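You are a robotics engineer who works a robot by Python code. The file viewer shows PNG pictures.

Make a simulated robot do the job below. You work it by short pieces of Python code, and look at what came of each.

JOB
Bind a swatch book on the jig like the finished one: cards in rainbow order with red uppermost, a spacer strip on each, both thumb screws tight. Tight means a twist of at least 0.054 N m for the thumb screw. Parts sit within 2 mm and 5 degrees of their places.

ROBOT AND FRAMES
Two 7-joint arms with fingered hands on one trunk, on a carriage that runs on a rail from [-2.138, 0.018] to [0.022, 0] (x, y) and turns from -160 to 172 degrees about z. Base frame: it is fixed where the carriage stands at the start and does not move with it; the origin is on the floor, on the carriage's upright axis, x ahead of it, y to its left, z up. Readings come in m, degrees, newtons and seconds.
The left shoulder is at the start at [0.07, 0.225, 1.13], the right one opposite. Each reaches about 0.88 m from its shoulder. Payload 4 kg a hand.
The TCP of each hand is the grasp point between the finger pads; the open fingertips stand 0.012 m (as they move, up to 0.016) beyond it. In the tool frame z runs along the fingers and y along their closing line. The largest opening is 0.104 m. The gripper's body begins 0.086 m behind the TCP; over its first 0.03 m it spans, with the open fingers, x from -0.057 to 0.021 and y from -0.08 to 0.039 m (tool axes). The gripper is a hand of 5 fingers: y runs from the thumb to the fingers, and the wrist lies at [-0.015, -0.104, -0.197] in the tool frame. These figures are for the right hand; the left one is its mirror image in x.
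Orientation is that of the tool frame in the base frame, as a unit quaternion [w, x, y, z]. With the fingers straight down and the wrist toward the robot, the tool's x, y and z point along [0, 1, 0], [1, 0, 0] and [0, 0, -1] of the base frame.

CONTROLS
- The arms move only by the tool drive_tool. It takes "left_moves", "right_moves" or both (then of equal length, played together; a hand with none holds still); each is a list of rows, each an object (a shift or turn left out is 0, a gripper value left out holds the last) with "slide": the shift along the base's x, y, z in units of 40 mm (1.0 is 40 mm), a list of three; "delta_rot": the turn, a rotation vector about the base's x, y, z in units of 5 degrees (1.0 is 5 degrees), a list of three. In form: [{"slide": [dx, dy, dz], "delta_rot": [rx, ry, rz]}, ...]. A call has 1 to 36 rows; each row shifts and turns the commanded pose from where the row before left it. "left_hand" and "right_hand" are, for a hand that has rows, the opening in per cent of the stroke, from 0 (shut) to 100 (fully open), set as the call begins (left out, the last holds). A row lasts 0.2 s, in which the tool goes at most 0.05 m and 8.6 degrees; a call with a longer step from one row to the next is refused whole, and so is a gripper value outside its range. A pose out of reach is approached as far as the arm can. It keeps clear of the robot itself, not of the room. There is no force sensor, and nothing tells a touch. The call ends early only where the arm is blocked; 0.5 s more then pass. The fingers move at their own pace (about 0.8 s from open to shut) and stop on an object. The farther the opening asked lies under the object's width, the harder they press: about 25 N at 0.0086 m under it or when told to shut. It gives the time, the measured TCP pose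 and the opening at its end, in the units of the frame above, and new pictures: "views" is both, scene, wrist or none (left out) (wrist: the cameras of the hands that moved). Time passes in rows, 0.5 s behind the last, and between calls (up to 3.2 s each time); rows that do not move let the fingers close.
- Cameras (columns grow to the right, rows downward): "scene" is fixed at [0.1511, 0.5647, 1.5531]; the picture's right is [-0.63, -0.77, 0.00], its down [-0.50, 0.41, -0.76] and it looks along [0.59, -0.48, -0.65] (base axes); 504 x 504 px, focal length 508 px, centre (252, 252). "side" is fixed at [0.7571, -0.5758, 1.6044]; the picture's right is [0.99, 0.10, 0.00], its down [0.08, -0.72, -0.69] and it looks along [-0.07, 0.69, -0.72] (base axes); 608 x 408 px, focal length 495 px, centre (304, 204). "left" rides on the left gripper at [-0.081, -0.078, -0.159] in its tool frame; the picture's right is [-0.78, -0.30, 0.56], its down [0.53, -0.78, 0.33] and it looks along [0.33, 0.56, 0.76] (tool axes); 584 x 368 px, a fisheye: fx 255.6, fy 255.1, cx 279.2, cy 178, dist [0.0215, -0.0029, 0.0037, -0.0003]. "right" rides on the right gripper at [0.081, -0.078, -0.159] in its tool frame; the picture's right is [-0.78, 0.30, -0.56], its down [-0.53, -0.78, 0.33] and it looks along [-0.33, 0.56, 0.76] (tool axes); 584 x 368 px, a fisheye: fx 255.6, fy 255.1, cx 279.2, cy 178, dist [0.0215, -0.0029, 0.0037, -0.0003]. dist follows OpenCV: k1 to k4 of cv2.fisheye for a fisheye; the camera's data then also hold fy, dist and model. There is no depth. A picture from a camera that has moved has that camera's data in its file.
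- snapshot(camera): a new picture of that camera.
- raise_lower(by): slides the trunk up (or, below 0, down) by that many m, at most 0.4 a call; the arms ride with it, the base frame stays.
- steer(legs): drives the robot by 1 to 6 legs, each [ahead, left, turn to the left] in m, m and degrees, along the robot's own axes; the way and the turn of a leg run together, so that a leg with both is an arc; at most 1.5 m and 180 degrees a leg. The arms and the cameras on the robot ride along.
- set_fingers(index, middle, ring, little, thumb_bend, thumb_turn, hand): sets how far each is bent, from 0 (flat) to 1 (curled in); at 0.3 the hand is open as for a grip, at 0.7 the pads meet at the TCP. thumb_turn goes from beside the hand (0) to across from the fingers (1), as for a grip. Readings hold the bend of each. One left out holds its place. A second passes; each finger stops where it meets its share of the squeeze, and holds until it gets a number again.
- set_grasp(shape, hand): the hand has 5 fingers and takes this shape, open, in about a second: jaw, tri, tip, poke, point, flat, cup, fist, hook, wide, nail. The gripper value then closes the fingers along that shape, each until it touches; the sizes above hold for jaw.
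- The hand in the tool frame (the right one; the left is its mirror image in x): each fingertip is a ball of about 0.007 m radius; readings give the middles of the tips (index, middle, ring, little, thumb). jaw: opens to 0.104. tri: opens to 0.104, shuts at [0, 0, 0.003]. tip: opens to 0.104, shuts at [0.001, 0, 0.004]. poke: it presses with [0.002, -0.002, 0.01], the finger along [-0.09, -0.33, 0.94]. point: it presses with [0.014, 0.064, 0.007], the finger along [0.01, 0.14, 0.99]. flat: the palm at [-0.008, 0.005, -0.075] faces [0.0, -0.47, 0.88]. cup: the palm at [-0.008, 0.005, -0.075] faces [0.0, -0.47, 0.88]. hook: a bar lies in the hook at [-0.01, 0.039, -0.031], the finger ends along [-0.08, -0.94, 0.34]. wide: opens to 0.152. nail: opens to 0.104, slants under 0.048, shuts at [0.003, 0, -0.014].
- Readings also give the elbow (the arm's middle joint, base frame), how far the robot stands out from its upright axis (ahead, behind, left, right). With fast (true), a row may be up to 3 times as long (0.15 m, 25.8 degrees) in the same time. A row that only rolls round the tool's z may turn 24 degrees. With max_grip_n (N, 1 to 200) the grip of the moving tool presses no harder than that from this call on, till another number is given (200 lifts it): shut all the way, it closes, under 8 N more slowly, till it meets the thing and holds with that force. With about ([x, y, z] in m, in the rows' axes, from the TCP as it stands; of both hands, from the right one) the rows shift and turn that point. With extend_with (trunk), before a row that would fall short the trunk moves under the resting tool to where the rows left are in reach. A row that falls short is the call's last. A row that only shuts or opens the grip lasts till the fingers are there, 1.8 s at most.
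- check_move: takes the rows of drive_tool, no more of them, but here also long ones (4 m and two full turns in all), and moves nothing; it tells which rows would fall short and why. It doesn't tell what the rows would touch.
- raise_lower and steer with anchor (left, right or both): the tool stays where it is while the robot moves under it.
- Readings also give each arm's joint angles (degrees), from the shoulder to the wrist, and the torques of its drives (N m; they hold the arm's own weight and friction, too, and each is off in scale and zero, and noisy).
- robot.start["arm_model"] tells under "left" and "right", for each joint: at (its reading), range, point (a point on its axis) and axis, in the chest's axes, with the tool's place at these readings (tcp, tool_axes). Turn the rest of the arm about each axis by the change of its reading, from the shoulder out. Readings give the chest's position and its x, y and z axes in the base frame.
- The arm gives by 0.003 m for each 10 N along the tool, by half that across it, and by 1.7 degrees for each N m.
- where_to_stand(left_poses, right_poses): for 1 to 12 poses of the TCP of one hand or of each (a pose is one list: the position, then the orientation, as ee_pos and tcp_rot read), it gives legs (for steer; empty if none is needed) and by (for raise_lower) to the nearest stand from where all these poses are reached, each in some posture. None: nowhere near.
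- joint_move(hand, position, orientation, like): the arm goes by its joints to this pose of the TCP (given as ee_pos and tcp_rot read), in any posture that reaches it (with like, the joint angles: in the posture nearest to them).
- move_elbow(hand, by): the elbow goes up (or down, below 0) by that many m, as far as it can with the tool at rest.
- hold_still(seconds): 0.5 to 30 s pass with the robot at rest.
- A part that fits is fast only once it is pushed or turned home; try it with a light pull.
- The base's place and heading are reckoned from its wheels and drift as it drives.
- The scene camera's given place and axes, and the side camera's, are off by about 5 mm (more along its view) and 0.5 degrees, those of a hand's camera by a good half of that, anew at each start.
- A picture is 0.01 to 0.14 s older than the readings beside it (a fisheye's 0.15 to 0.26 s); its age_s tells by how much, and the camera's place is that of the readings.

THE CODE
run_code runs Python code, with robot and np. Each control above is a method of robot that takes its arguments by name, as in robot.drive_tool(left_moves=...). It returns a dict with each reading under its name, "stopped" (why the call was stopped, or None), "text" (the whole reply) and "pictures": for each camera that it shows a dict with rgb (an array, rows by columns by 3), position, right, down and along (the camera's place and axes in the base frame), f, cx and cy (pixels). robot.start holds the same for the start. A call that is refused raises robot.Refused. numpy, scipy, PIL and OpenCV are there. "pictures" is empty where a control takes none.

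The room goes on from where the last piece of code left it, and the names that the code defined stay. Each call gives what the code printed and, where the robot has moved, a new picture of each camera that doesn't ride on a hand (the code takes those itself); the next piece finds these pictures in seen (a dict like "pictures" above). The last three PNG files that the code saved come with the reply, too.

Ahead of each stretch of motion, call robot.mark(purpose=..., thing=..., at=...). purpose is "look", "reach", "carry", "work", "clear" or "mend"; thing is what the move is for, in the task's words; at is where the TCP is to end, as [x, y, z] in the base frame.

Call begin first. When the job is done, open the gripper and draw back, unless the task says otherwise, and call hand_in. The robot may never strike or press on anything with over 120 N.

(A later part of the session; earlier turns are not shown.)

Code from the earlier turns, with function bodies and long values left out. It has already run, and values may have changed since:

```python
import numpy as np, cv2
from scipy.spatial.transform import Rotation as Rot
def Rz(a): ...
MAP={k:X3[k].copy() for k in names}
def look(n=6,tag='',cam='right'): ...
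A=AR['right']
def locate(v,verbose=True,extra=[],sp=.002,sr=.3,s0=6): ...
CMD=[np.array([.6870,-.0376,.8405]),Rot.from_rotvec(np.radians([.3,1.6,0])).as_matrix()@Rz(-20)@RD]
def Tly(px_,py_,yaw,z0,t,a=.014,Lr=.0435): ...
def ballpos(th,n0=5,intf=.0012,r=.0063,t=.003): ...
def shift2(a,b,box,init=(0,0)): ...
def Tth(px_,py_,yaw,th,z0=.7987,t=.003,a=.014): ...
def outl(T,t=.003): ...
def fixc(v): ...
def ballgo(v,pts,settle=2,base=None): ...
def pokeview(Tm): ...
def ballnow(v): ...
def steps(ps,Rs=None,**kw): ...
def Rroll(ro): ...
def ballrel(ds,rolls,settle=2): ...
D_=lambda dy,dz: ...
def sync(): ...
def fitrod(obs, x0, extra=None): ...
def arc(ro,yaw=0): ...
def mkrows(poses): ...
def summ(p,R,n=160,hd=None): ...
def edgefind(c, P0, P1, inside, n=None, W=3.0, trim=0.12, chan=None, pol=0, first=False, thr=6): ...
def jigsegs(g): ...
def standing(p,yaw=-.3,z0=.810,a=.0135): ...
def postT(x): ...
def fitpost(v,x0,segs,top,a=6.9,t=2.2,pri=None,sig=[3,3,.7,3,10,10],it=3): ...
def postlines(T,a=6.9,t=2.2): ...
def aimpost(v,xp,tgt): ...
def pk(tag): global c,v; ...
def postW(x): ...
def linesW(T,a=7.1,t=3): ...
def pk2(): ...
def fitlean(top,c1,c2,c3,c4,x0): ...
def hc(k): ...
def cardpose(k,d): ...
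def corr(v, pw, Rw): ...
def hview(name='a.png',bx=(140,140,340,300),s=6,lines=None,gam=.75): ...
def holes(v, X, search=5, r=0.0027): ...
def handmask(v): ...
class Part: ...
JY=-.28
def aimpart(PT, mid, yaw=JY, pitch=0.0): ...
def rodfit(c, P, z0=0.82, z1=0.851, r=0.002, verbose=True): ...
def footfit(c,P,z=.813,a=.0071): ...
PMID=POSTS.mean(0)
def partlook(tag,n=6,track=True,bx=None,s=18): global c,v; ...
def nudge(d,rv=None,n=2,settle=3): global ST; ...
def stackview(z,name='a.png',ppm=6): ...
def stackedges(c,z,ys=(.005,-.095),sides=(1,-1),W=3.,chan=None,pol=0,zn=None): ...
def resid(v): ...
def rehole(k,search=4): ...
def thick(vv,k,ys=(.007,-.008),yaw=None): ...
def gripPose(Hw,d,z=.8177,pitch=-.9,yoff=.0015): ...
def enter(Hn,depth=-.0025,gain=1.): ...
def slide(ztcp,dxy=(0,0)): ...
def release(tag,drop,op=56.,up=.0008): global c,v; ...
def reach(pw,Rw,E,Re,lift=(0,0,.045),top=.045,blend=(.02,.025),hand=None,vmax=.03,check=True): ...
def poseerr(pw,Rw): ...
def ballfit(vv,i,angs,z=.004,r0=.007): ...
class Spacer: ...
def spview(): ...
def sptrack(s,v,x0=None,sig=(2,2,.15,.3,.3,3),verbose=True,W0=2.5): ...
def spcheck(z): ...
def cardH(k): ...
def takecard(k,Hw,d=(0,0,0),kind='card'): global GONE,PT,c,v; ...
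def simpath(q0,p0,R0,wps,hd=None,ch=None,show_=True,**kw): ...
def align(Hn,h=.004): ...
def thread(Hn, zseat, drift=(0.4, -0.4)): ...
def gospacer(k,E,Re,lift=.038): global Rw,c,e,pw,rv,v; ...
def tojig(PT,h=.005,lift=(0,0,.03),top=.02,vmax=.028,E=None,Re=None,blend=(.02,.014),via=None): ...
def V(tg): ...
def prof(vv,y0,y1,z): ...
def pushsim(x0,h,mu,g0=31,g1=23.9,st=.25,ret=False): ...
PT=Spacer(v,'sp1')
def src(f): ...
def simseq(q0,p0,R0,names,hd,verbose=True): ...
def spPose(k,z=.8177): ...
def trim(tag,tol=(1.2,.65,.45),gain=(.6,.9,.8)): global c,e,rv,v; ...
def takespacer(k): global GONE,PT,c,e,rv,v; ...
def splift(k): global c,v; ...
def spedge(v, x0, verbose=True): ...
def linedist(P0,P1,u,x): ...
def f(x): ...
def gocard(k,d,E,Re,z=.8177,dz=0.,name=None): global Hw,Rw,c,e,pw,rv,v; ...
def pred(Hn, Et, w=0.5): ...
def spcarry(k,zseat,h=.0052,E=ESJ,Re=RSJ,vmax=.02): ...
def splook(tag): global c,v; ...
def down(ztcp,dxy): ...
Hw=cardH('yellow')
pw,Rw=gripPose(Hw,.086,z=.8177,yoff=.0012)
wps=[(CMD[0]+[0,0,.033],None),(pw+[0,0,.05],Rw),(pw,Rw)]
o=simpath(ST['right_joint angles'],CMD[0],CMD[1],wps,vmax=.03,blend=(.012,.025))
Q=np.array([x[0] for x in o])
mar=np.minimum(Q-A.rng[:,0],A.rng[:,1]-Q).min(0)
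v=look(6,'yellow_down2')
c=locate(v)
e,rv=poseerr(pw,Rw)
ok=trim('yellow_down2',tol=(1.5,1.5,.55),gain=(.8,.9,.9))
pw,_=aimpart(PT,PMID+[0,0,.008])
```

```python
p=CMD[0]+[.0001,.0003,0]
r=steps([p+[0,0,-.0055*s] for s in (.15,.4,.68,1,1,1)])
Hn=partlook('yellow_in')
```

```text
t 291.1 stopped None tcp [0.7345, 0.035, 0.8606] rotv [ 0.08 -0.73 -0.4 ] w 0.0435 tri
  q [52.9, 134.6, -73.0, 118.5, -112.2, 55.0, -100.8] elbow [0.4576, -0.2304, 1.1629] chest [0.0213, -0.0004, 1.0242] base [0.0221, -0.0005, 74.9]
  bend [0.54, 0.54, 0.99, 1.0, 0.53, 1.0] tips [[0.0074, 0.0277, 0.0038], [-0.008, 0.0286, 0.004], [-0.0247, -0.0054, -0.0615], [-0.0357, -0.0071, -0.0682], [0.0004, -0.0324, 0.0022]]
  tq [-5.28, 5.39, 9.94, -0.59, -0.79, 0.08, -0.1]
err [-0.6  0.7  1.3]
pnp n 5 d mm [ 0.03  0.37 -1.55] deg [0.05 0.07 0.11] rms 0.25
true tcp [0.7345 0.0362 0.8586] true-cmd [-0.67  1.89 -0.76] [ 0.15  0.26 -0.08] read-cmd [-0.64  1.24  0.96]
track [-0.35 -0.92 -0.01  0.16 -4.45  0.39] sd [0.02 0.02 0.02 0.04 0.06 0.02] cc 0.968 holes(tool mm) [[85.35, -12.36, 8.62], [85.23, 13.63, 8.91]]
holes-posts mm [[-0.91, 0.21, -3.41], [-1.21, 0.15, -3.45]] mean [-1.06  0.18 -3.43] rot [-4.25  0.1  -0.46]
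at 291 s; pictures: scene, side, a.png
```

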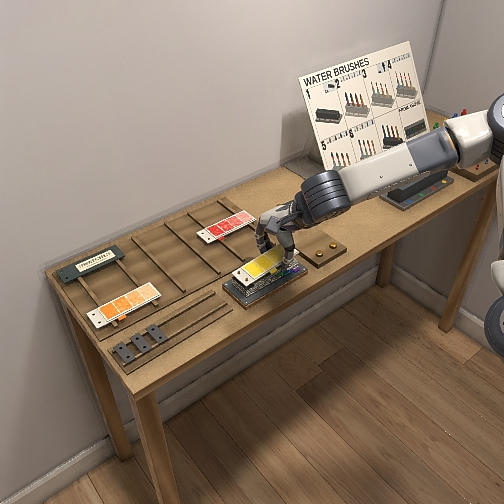

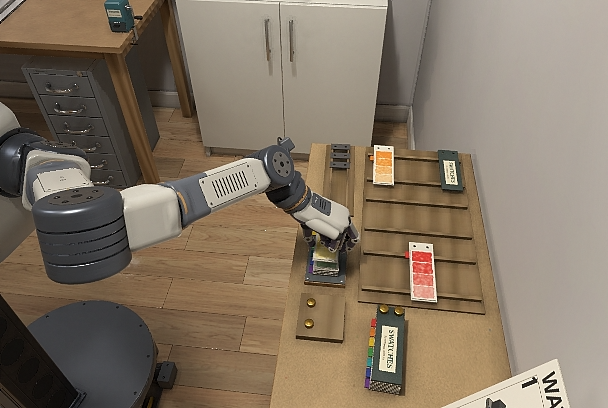

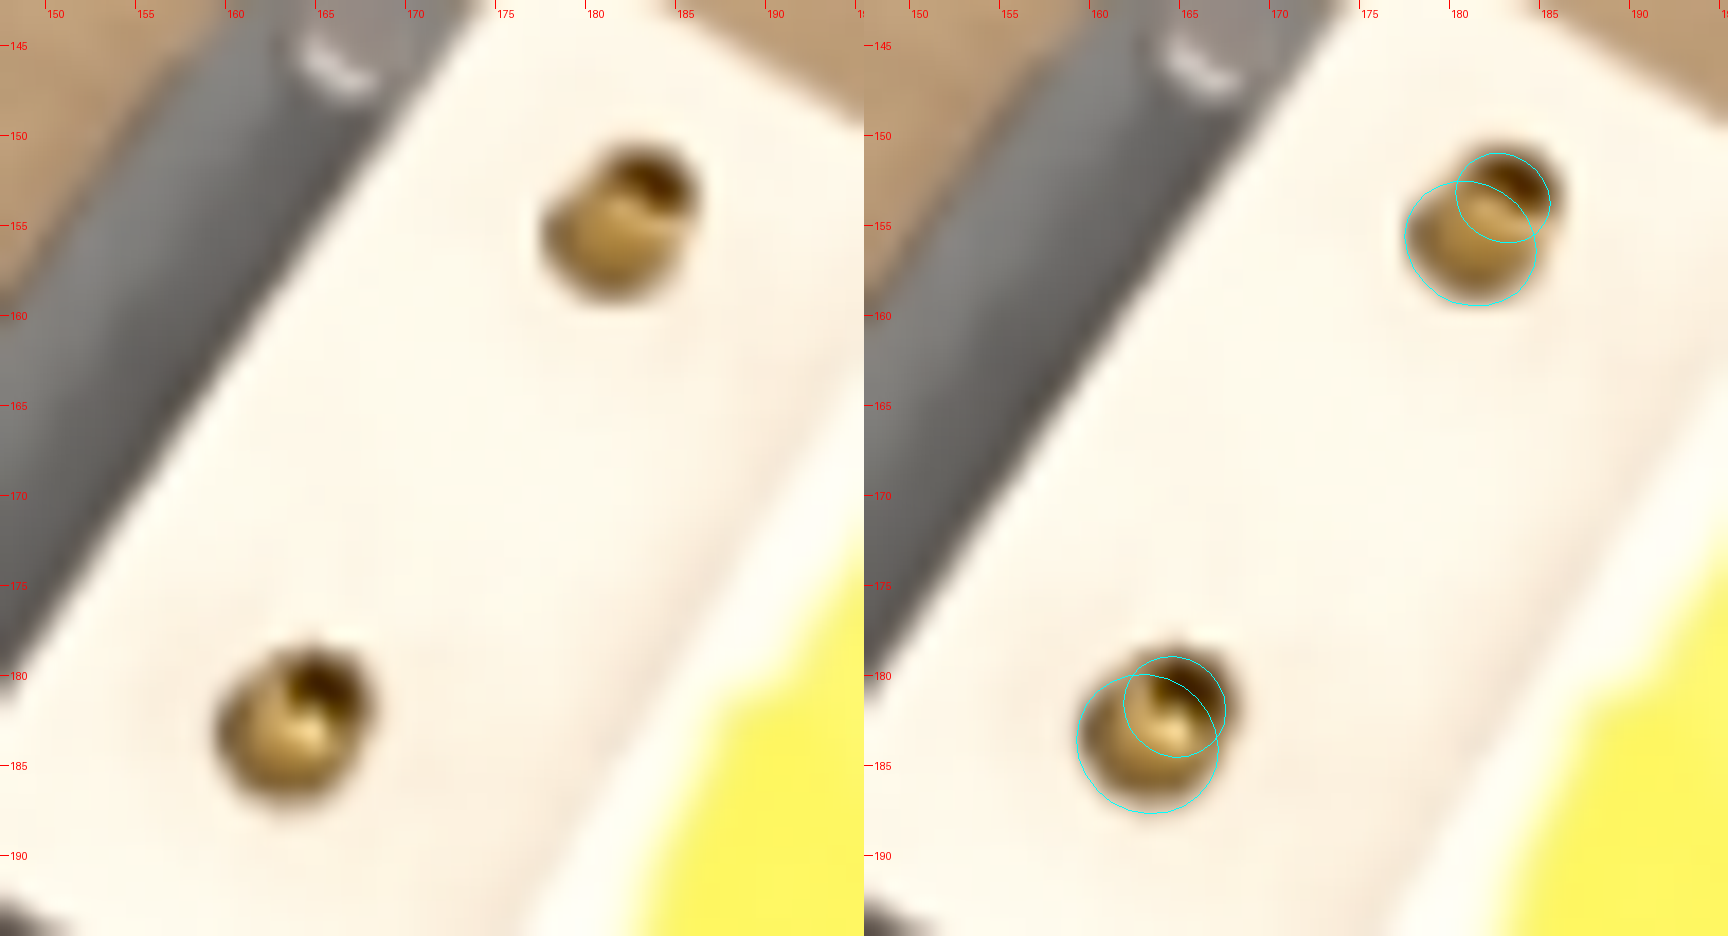

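```python
def settle(zo,off=(0,.0002),pitch=-.5,g=(.7,.7),S=((.5,.15),(.9,.5),(1,.85),(1,1),(1,1),(1,1))):
    pt,Rt=aimpart(PT,np.r_[PMID[:2]+off,zo],pitch=pitch); d=pt-v['ptrue']; rv=Rot.from_matrix(Rt@v['Rtrue'].T).as_rotvec(); d[:2]*=g
    p=CMD[0].copy(); R=CMD[1]; print('move',(d*1e3).round(2),np.degrees(rv).round(2))
    return steps([p+d*[a,a,s] for a,s in S],Rs=[Rot.from_rotvec(rv*s).as_matrix()@R for a,s in S])
r=settle(.8409)
Hn=partlook('yellow_seat',s=10,bx=(135,115,230,205))
```

```text
move [  0.92  -0.24 -14.98] [ 3.75 -0.11  0.18]
t 292.4 stopped None tcp [0.7358, 0.0336, 0.8452] rotv [ 3.97 -0.89  0.08] w 0.0435 tri
  q [55.5, 135.0, -77.7, 118.6, -114.3, 49.8, -99.1] elbow [0.4512, -0.235, 1.1533] chest [0.0214, -0.0003, 1.0242] base [0.0221, -0.0005, 74.9]
  bend [0.54, 0.54, 0.99, 1.0, 0.53, 1.0] tips [[0.0074, 0.0277, 0.0038], [-0.008, 0.0286, 0.004], [-0.0247, -0.0054, -0.0615], [-0.0357, -0.0071, -0.0682], [0.0004, -0.0324, 0.0022]]
  tq [-4.92, 6.51, 9.42, 0.13, -0.78, -0.01, -0.03]
err [-0.3 -0.5  0.8]
pnp n 4 d mm [ 0.26  0.16 -1.39] deg [0.1  0.1  0.14] rms 0.09
true tcp [0.7361 0.0355 0.8444] true-cmd [0.02 1.43 0.  ] [0.23 0.28 0.07] read-cmd [-0.13  0.78  1.65]
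track [-0.42 -0.94 -0.03  0.14 -5.01  0.29] sd [0.02 0.02 0.02 0.04 0.06 0.02] cc 0.959 holes(tool mm) [[85.2, -12.53, 9.45], [85.13, 13.46, 9.73]]
holes-posts mm [[0.09, -0.28, -12.75], [-0.21, -0.15, -12.75]] mean [ -0.06  -0.21 -12.75] rot [-0.99 -0.01 -0.06]
at 292 s; pictures: scene, side, a.png
```

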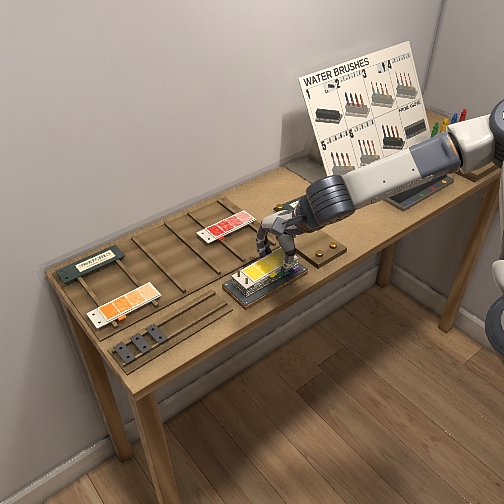

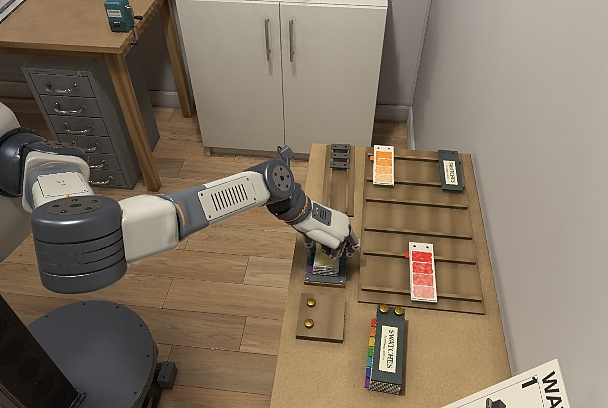

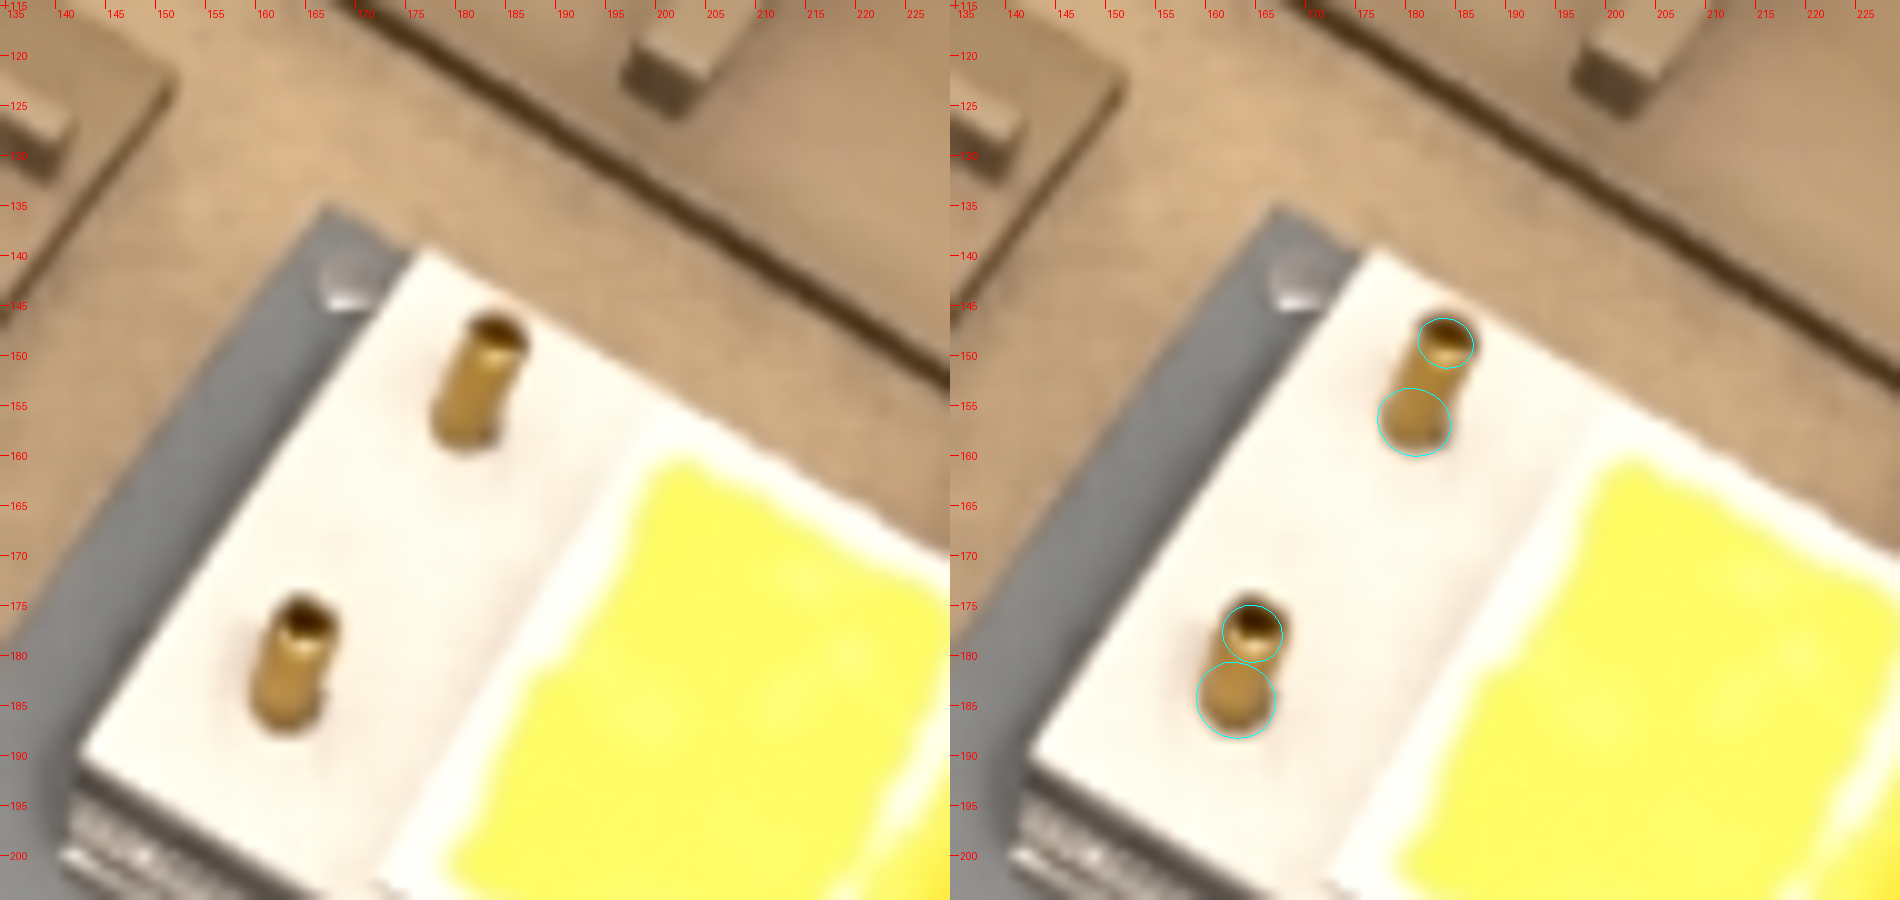

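```python
robot.mark(purpose='clear',thing='yellow card',at=[float(x) for x in v['ptrue']])
def release(tag,drop=1.,op=56.,up=0.,zo=None):
    global v,c
    p=CMD[0].copy(); r=steps([p+[0,0,up]]*3,right_hand=op)
    v=look(6,tag); c=locate(v)
    if zo is None: return
    best=None
    for dz in (0,-.001,.001):
        Rt=v['Rtrue'].T@Rz(JY); tt=v['Rtrue'].T@(np.r_[PMID[:2],zo+dz]-v['ptrue']); dR=Rt@PT.R0.T; c0=np.array([0,0,.004])
        x0=np.r_[(tt-dR@(PT.t0-c0)-c0)*1e3,np.degrees(Rot.from_matrix(dR).as_rotvec())]
        x=PT.track(v,x0=x0,sig=(5,5,20,15,15,5),verbose=False)
        if best is None or PT.cc>best[0]: best=(PT.cc,x)
        if PT.cc>.93: break
    PT.x=best[1]; R,t=PT.pose(); Rw_=v['Rtrue']@R; o=v['ptrue']+v['Rtrue']@t; mid=o+Rw_@[0,-.06,0]; ref=np.r_[PMID[:2],0]+Rz(JY)@[0,-.06,0]
    print('cc %.2f origin-posts'%best[0],((o-np.r_[PMID[:2],0])*1000).round(2),'mid-ref',((mid-ref)*1000).round(2),'rot',np.degrees(Rot.from_matrix(Rw_@Rz(JY).T).as_rotvec()).round(2))
release('yellow_rel',zo=.8403); im=stackview(.8429)
```

```text
t 293.8 stopped None tcp [0.7357, 0.0335, 0.8454] rotv [ 3.97 -0.89  0.08] w 0.0584 tri
  q [55.5, 135.0, -77.7, 118.6, -114.3, 49.8, -99.2] elbow [0.4539, -0.2358, 1.1561] chest [0.0213, -0.0004, 1.0242] base [0.0221, -0.0005, 74.9]
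  bend [0.48, 0.48, 0.95, 0.97, 0.48, 0.99] tips [[0.0081, 0.0361, 0.0037], [-0.0082, 0.0358, 0.0039], [-0.0252, -0.0075, -0.0559], [-0.0356, -0.0093, -0.0616], [0.0013, -0.0363, 0.003]]
  tq [-4.91, 5.84, 9.57, -0.26, -0.68, -0.06, -0.02]
err [-0.4 -0.6  1. ]
pnp n 4 d mm [ 0.02  0.39 -1.82] deg [0.06 0.17 0.13] rms 0.14
true tcp [0.7355 0.0355 0.8441] true-cmd [-0.52  1.36 -0.23] [0.16 0.34 0.06] read-cmd [-0.2   0.61  1.9 ]
cc 0.96 origin-posts [ -0.8    0.02 840.25] mid-ref [ -0.67   0.02 839.48] rot [0.74 0.12 0.12]
at 294 s; pictures: scene, side, a.png
```

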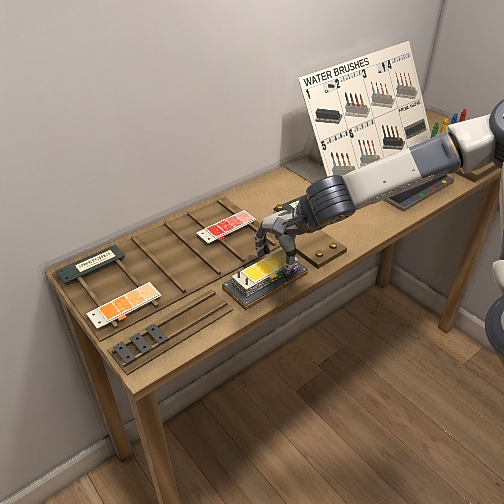

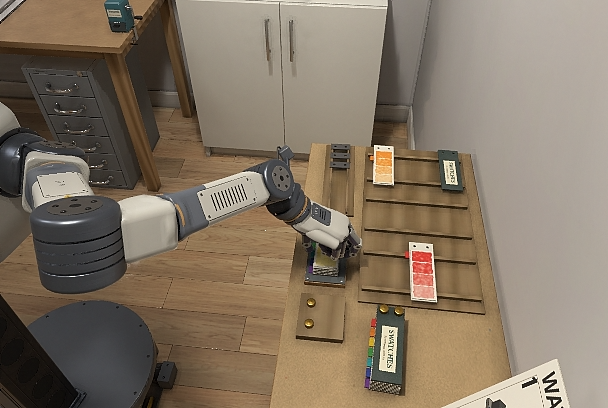

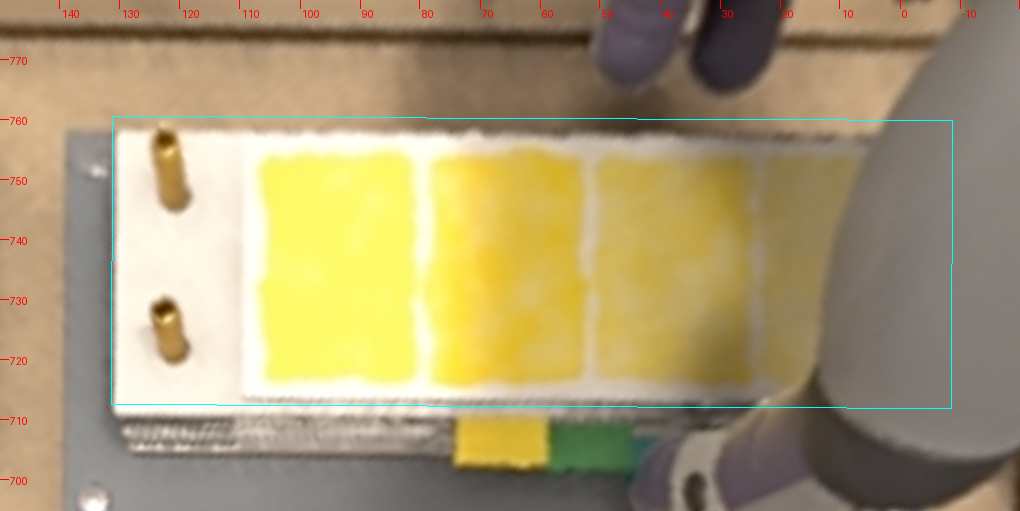

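```python
def gospacer(k,E,Re,dz=.0004):
    global v,c,pw,Rw,e,rv
    pw,Rw=spPose(k)
    lift=(0,.005,max(.018,.872-CMD[0][2]))
    o=simpath(ST['right_joint angles'],CMD[0],CMD[1],[(CMD[0]+lift,None),(pw+[0,0,.05],Rw),(pw,Rw)],show_=False,vmax=.03,blend=(.012,.025)); Q=np.array([x[0] for x in o])
    mar=np.minimum(Q-A.rng[:,0],A.rng[:,1]-Q).min(0); print('margins',mar.round(0),'end',Q[-1].round(0),'maxstep',np.abs(np.diff(Q,axis=0)).max().round(0)); assert mar.min()>3
    robot.mark(purpose='reach',thing='spacer strip',at=[float(x) for x in pw])
    r=reach(pw+[0,0,dz],Rw,E,Re,lift=lift,top=.05,blend=(.012,.025))
    v=look(6,k+'_down'); c=locate(v); e,rv=poseerr(pw,Rw); hview(bx=(200,150,340,290),s=7)
    print('spacer holes in tool',((np.array([MAP[k+'_a'],MAP[k+'_b']])-v['ptrue'])@v['Rtrue']*1e3).round(2))
gospacer('sp4',(.6,2.3,-1.2),(.12,.22,0))
```

```text
margins [108.  11.  71.  26.  28.  18.  70.] end [  43.   78.  -37.   94. -136.   92.  -99.] maxstep 8.0
t 297.1 stopped None tcp [0.7438, 0.3187, 0.8179] rotv [ 0.   -1.13  1.62] w 0.0584 tri
  q [41.8, 78.1, -35.3, 94.1, -136.2, 92.5, -99.3] elbow [0.594, -0.0128, 0.9744] chest [0.0213, -0.0004, 1.0235] base [0.0221, -0.0005, 74.9]
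  bend [0.48, 0.48, 0.95, 0.97, 0.48, 0.99] tips [[0.0081, 0.0361, 0.0037], [-0.0082, 0.0358, 0.0039], [-0.0252, -0.0075, -0.0559], [-0.0356, -0.0093, -0.0616], [0.0013, -0.0363, 0.003]]
  tq [8.81, 8.99, 10.51, 3.77, -0.88, 0.1, 0.07]
  rows 16 err mm [-0.2  0.4 -1.4] deg [ 0.11 -0.01  0.22]
pnp n 8 d mm [ 0.1   1.73 -2.35] deg [-0.1  -0.05 -0.19] rms 0.07
true tcp [0.7426 0.3209 0.8171] true-cmd [-1.45  2.54 -2.22] [0.09 0.26 0.17] read-cmd [-1.42  1.36 -0.07]
pose err mm [-2.05  0.24 -0.62] deg [-0.03  0.04  0.17]
tips [[0.7805, 0.3287, 0.814], [0.7807, 0.3124, 0.8138], [0.7083, 0.3199, 0.8136]]
spacer holes in tool [[-1.53 -9.8   2.01]
 [-1.68 16.21  2.31]]
at 297 s; pictures: scene, side, a.png
```

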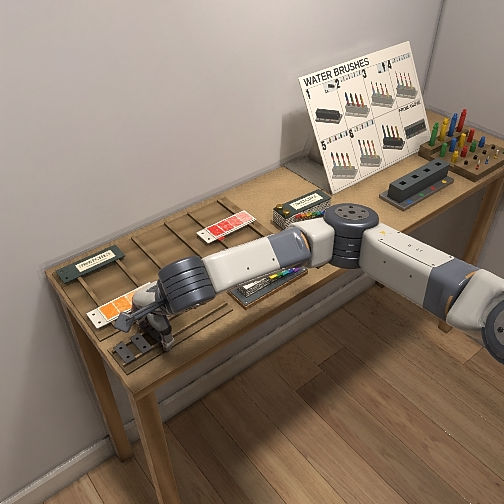

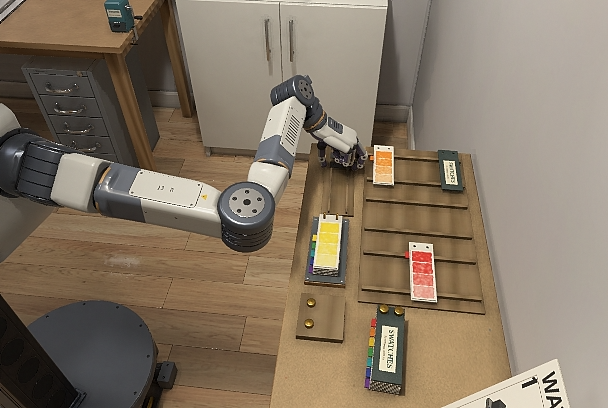

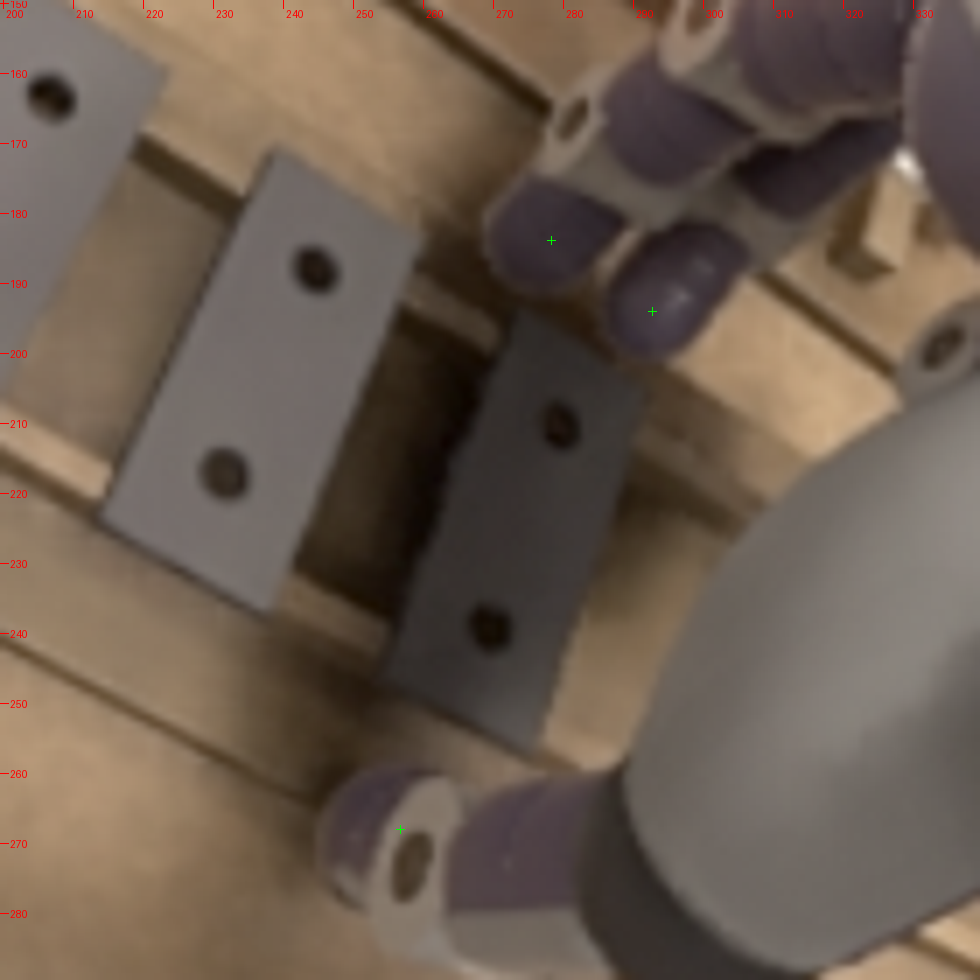

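```python
takespacer('sp4')
```

```text
t 298.0 None q [42.0, 78.0, -35.2, 93.8, -136.2, 92.5, -99.6] tq [8.95, 7.5, 10.47, 3.76, -0.93, 0.06, -0.07] w 0.0584 err [-0.6  1.  -0.7]
pose err mm [-0.18  0.07  0.16] deg [-0.04  0.02  0.15]
t 299.3 stopped None tcp [0.7446, 0.3193, 0.8191] rotv [ 0.   -1.13  1.62] w 0.0448 tri
  q [42.0, 78.0, -35.3, 93.8, -136.2, 92.5, -99.6] elbow [0.594, -0.0128, 0.9744] chest [0.0213, -0.0004, 1.0235] base [0.0221, -0.0005, 74.9]
  bend [0.53, 0.53, 0.98, 0.99, 0.53, 1.0] tips [[0.009, 0.0289, 0.0042], [-0.009, 0.0289, 0.0035], [-0.0249, -0.0067, -0.0611], [-0.0356, -0.008, -0.0661], [-0.0001, -0.0305, 0.0026]]
  tq [9.24, 8.36, 10.26, 3.78, -0.95, 0.18, -0.05]
err [-0.7  1.  -0.7]
pnp n 8 d mm [-0.51  1.89 -2.27] deg [ 0.08 -0.03 -0.13] rms 0.11
true tcp [0.7444 0.3208 0.8174] true-cmd [-0.81  2.46 -2.36] [0.29 0.23 0.18] read-cmd [-0.2   0.54 -0.03]
pose err mm [-0.18  0.16 -0.27] deg [0.17 0.01 0.18]
track [-0.13  0.61  0.   -0.03  0.04  0.25 -0.38] n 8 48 rms 0.42 holes(tool mm) [[-1.47, -11.06, 2.27], [-1.74, 14.93, 2.67]]
at 299 s; pictures: scene, side, a.png
```

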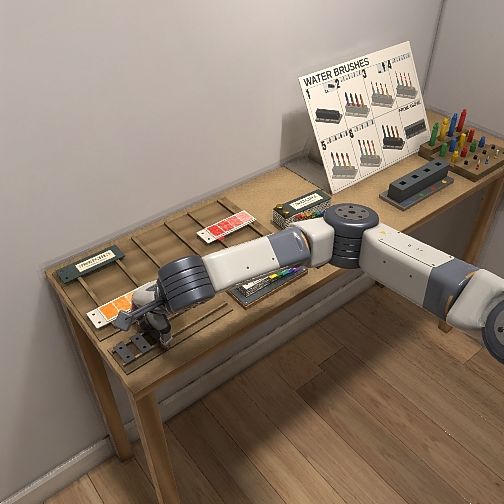

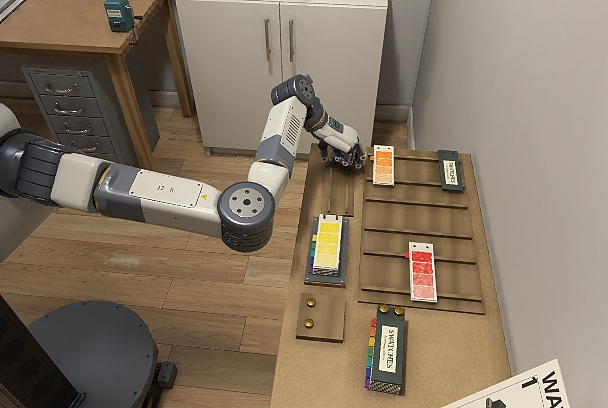

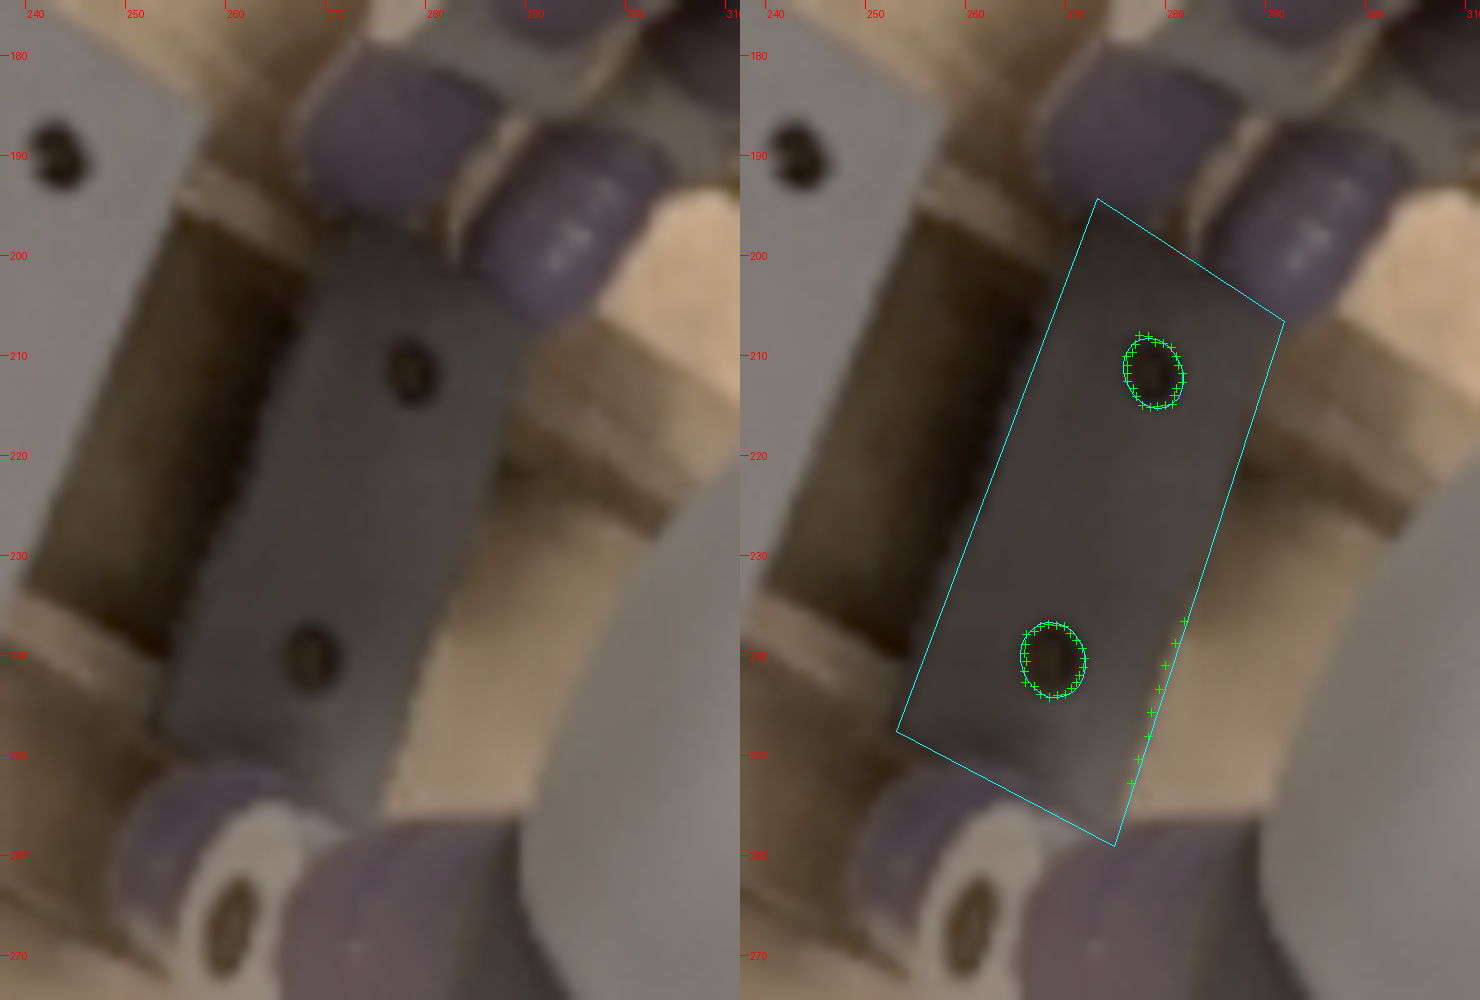

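```python
ESJ=np.array([-.1,1.7,-1.2])/1e3; RSJ=np.array([.1,.35,-.05])
spcarry('sp4',.8425,h=.0048,E=ESJ,Re=RSJ); Hn=splook('sp4_j1')
```

```text
margins [105.  24.  87.  28.  28.  18.  70.] end [  45.  123.  -60.  116. -114.   64.  -93.] maxstep 6.0
t 303.0 stopped None tcp [0.7319, 0.1214, 0.863] rotv [-0.32 -0.97  0.65] w 0.0448 tri
  q [45.0, 123.0, -59.9, 116.4, -113.6, 64.5, -93.2] elbow [0.5144, -0.1773, 1.1514] chest [0.0201, 0.0002, 1.0245] base [0.0221, -0.0005, 74.9]
  bend [0.53, 0.53, 0.99, 1.0, 0.53, 1.0] tips [[0.009, 0.0289, 0.0042], [-0.009, 0.0289, 0.0035], [-0.0256, -0.0063, -0.0606], [-0.0365, -0.0068, -0.0676], [-0.0001, -0.0305, 0.0026]]
  tq [-1.52, 7.21, 10.16, -1.2, -0.76, 0.23, -0.06]
pnp n 11 d mm [ 0.11  0.28 -1.21] deg [0.03 0.1  0.03] rms 0.31
true tcp [0.7324 0.1226 0.8606] true-cmd [-2.24  1.31 -1.5 ] [-0.16  0.43  0.32] read-cmd [-2.12  0.89 -0.09]
  edge 24 [0.28 0.42] mad 0.28
  edge 24 [0.5  0.45] mad 0.11
holes-posts mm [[-1.99, 0.11, 4.52], [-2.29, 0.22, 4.49]] mean [-2.14  0.16  4.51] rot [-0.26  0.08 -0.09]
at 303 s; pictures: scene, side, a.png
```

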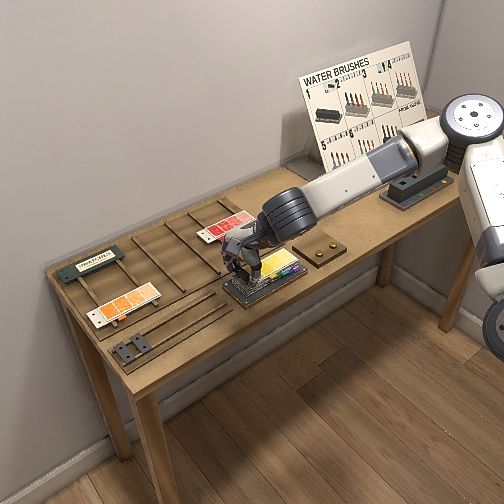

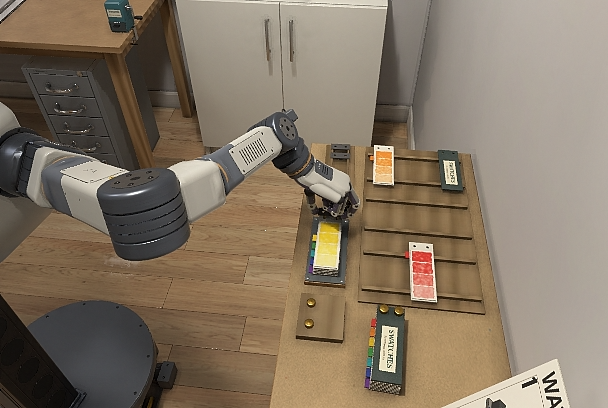

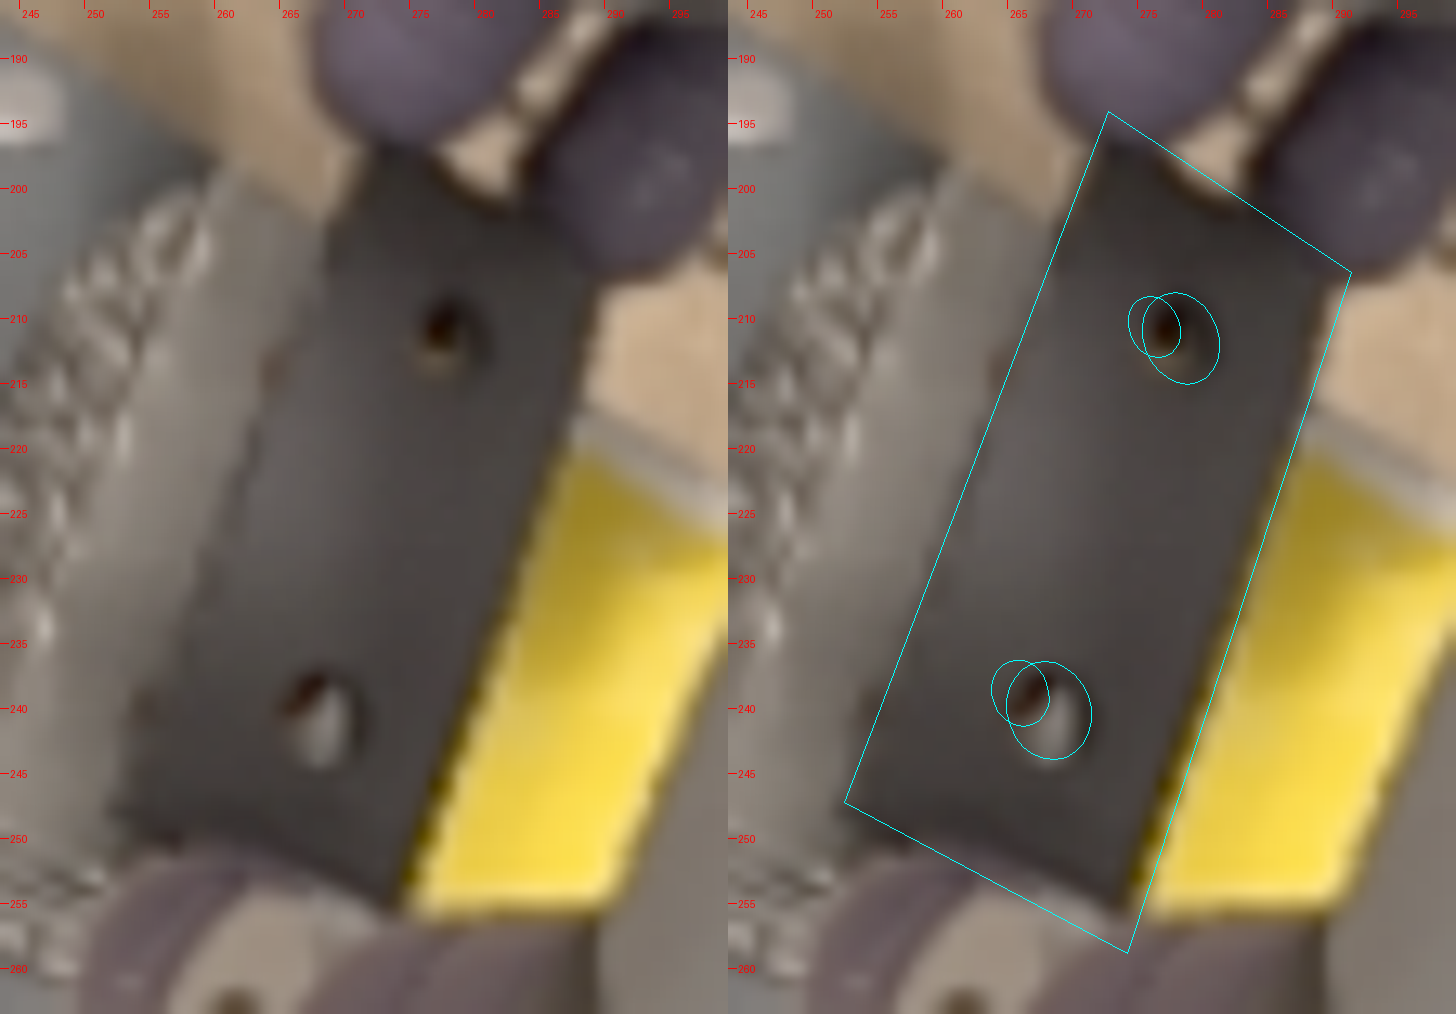

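```python
r=align(pred(Hn,(-1.0,1.8,-1.4),.35)-[0,.0001,0],h=.0034)
Hn=splook('sp4_j2')
```

```text
t 303.9 stopped None tcp [0.7348, 0.1217, 0.8613] rotv [ 0.16 -1.3   0.16] w 0.0448 tri
  q [45.0, 122.8, -60.2, 116.3, -114.2, 64.3, -92.3] elbow [0.5105, -0.1778, 1.1514] chest [0.0202, 0.0002, 1.0245] base [0.0221, -0.0005, 74.9]
  bend [0.53, 0.53, 0.99, 1.0, 0.53, 1.0] tips [[0.009, 0.0289, 0.0042], [-0.009, 0.0289, 0.0035], [-0.0256, -0.0063, -0.0606], [-0.0365, -0.0068, -0.0676], [-0.0001, -0.0305, 0.0026]]
  tq [-1.43, 7.4, 9.77, -0.45, -0.89, 0.13, 0.02]
err [-1.6  0.7  0.3]
pnp n 11 d mm [-0.09  0.38 -0.72] deg [ 0.    0.13 -0.02] rms 0.27
true tcp [0.7344 0.1225 0.8596] true-cmd [-1.93  1.43 -1.45] [-0.03  0.26  0.02] read-cmd [-1.45  1.08 -0.54]
  edge 24 [ 0.22 -0.34] mad 0.14
  edge 24 [0.49 0.49] mad 0.12
holes-posts mm [[0.03, 0.02, 3.38], [-0.27, 0.02, 3.45]] mean [-0.12  0.02  3.42] rot [ 0.13 -0.17 -0.34]
at 304 s; pictures: scene, side, a.png
```

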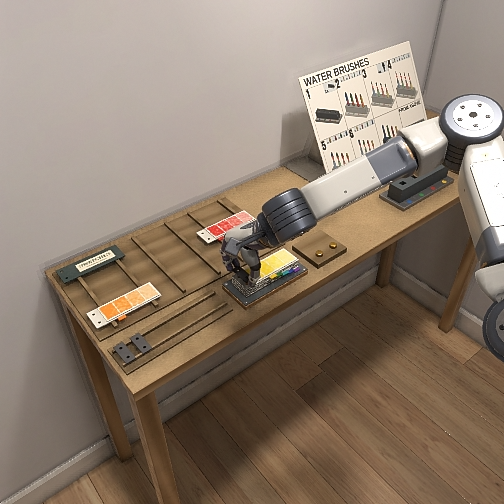

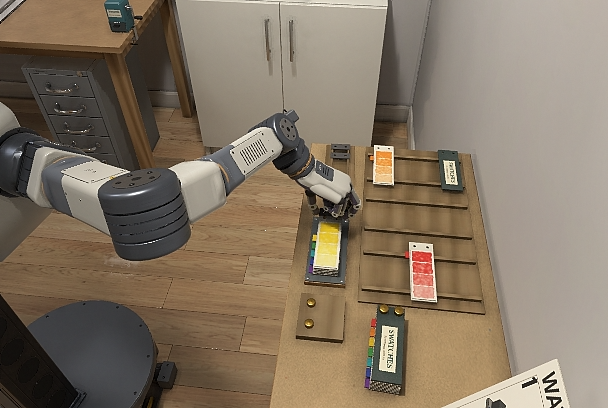

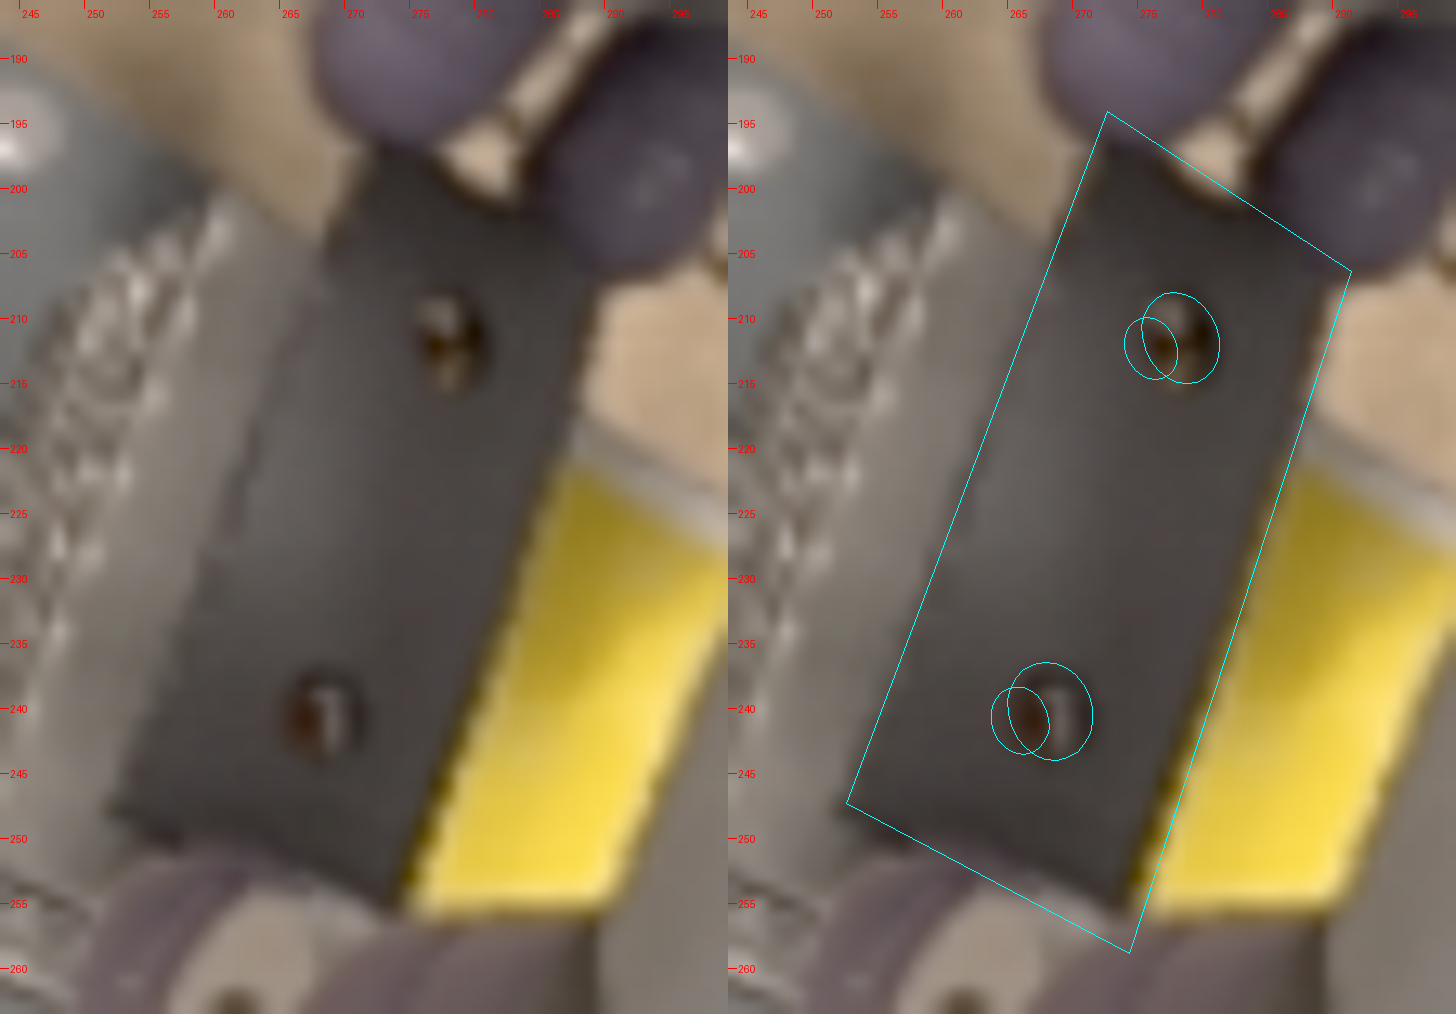

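```python
p=CMD[0].copy(); r=steps([p+[0,0,-.0056*s] for s in (.15,.4,.68,1,1,1)])
Hn=splook('sp4_in')
```

```text
t 305.3 stopped None tcp [0.7349, 0.1221, 0.8545] rotv [ 0.16 -1.3   0.16] w 0.0445 tri
  q [44.8, 122.3, -60.9, 116.1, -115.0, 63.7, -91.7] elbow [0.5151, -0.176, 1.1497] chest [0.0202, 0.0003, 1.0245] base [0.0221, -0.0005, 74.9]
  bend [0.53, 0.53, 0.99, 1.0, 0.53, 1.0] tips [[0.009, 0.0289, 0.0042], [-0.0094, 0.0293, 0.0022], [-0.0256, -0.0063, -0.0606], [-0.0365, -0.0068, -0.0676], [-0.0001, -0.0305, 0.0026]]
  tq [-1.36, 7.4, 9.38, -0.23, -0.9, 0.22, 0.06]
err [-1.5  1.1 -0.9]
pnp n 10 d mm [ 0.81  0.6  -1.15] deg [0.14 0.02 0.04] rms 0.2
true tcp [0.7356 0.1222 0.8544] true-cmd [-0.79  1.15 -1.01] [-0.02  0.21  0.  ] read-cmd [-1.61  0.12  0.36]
  edge 21 [-0.28 -1.41] mad 0.13
  edge 24 [-0.27 -0.67] mad 0.11
holes-posts mm [[1.21, -1.16, -1.79], [0.9, -0.66, -1.69]] mean [ 1.05 -0.91 -1.74] rot [ 0.11 -0.23  0.77]
at 305 s; pictures: scene, side, a.png
```

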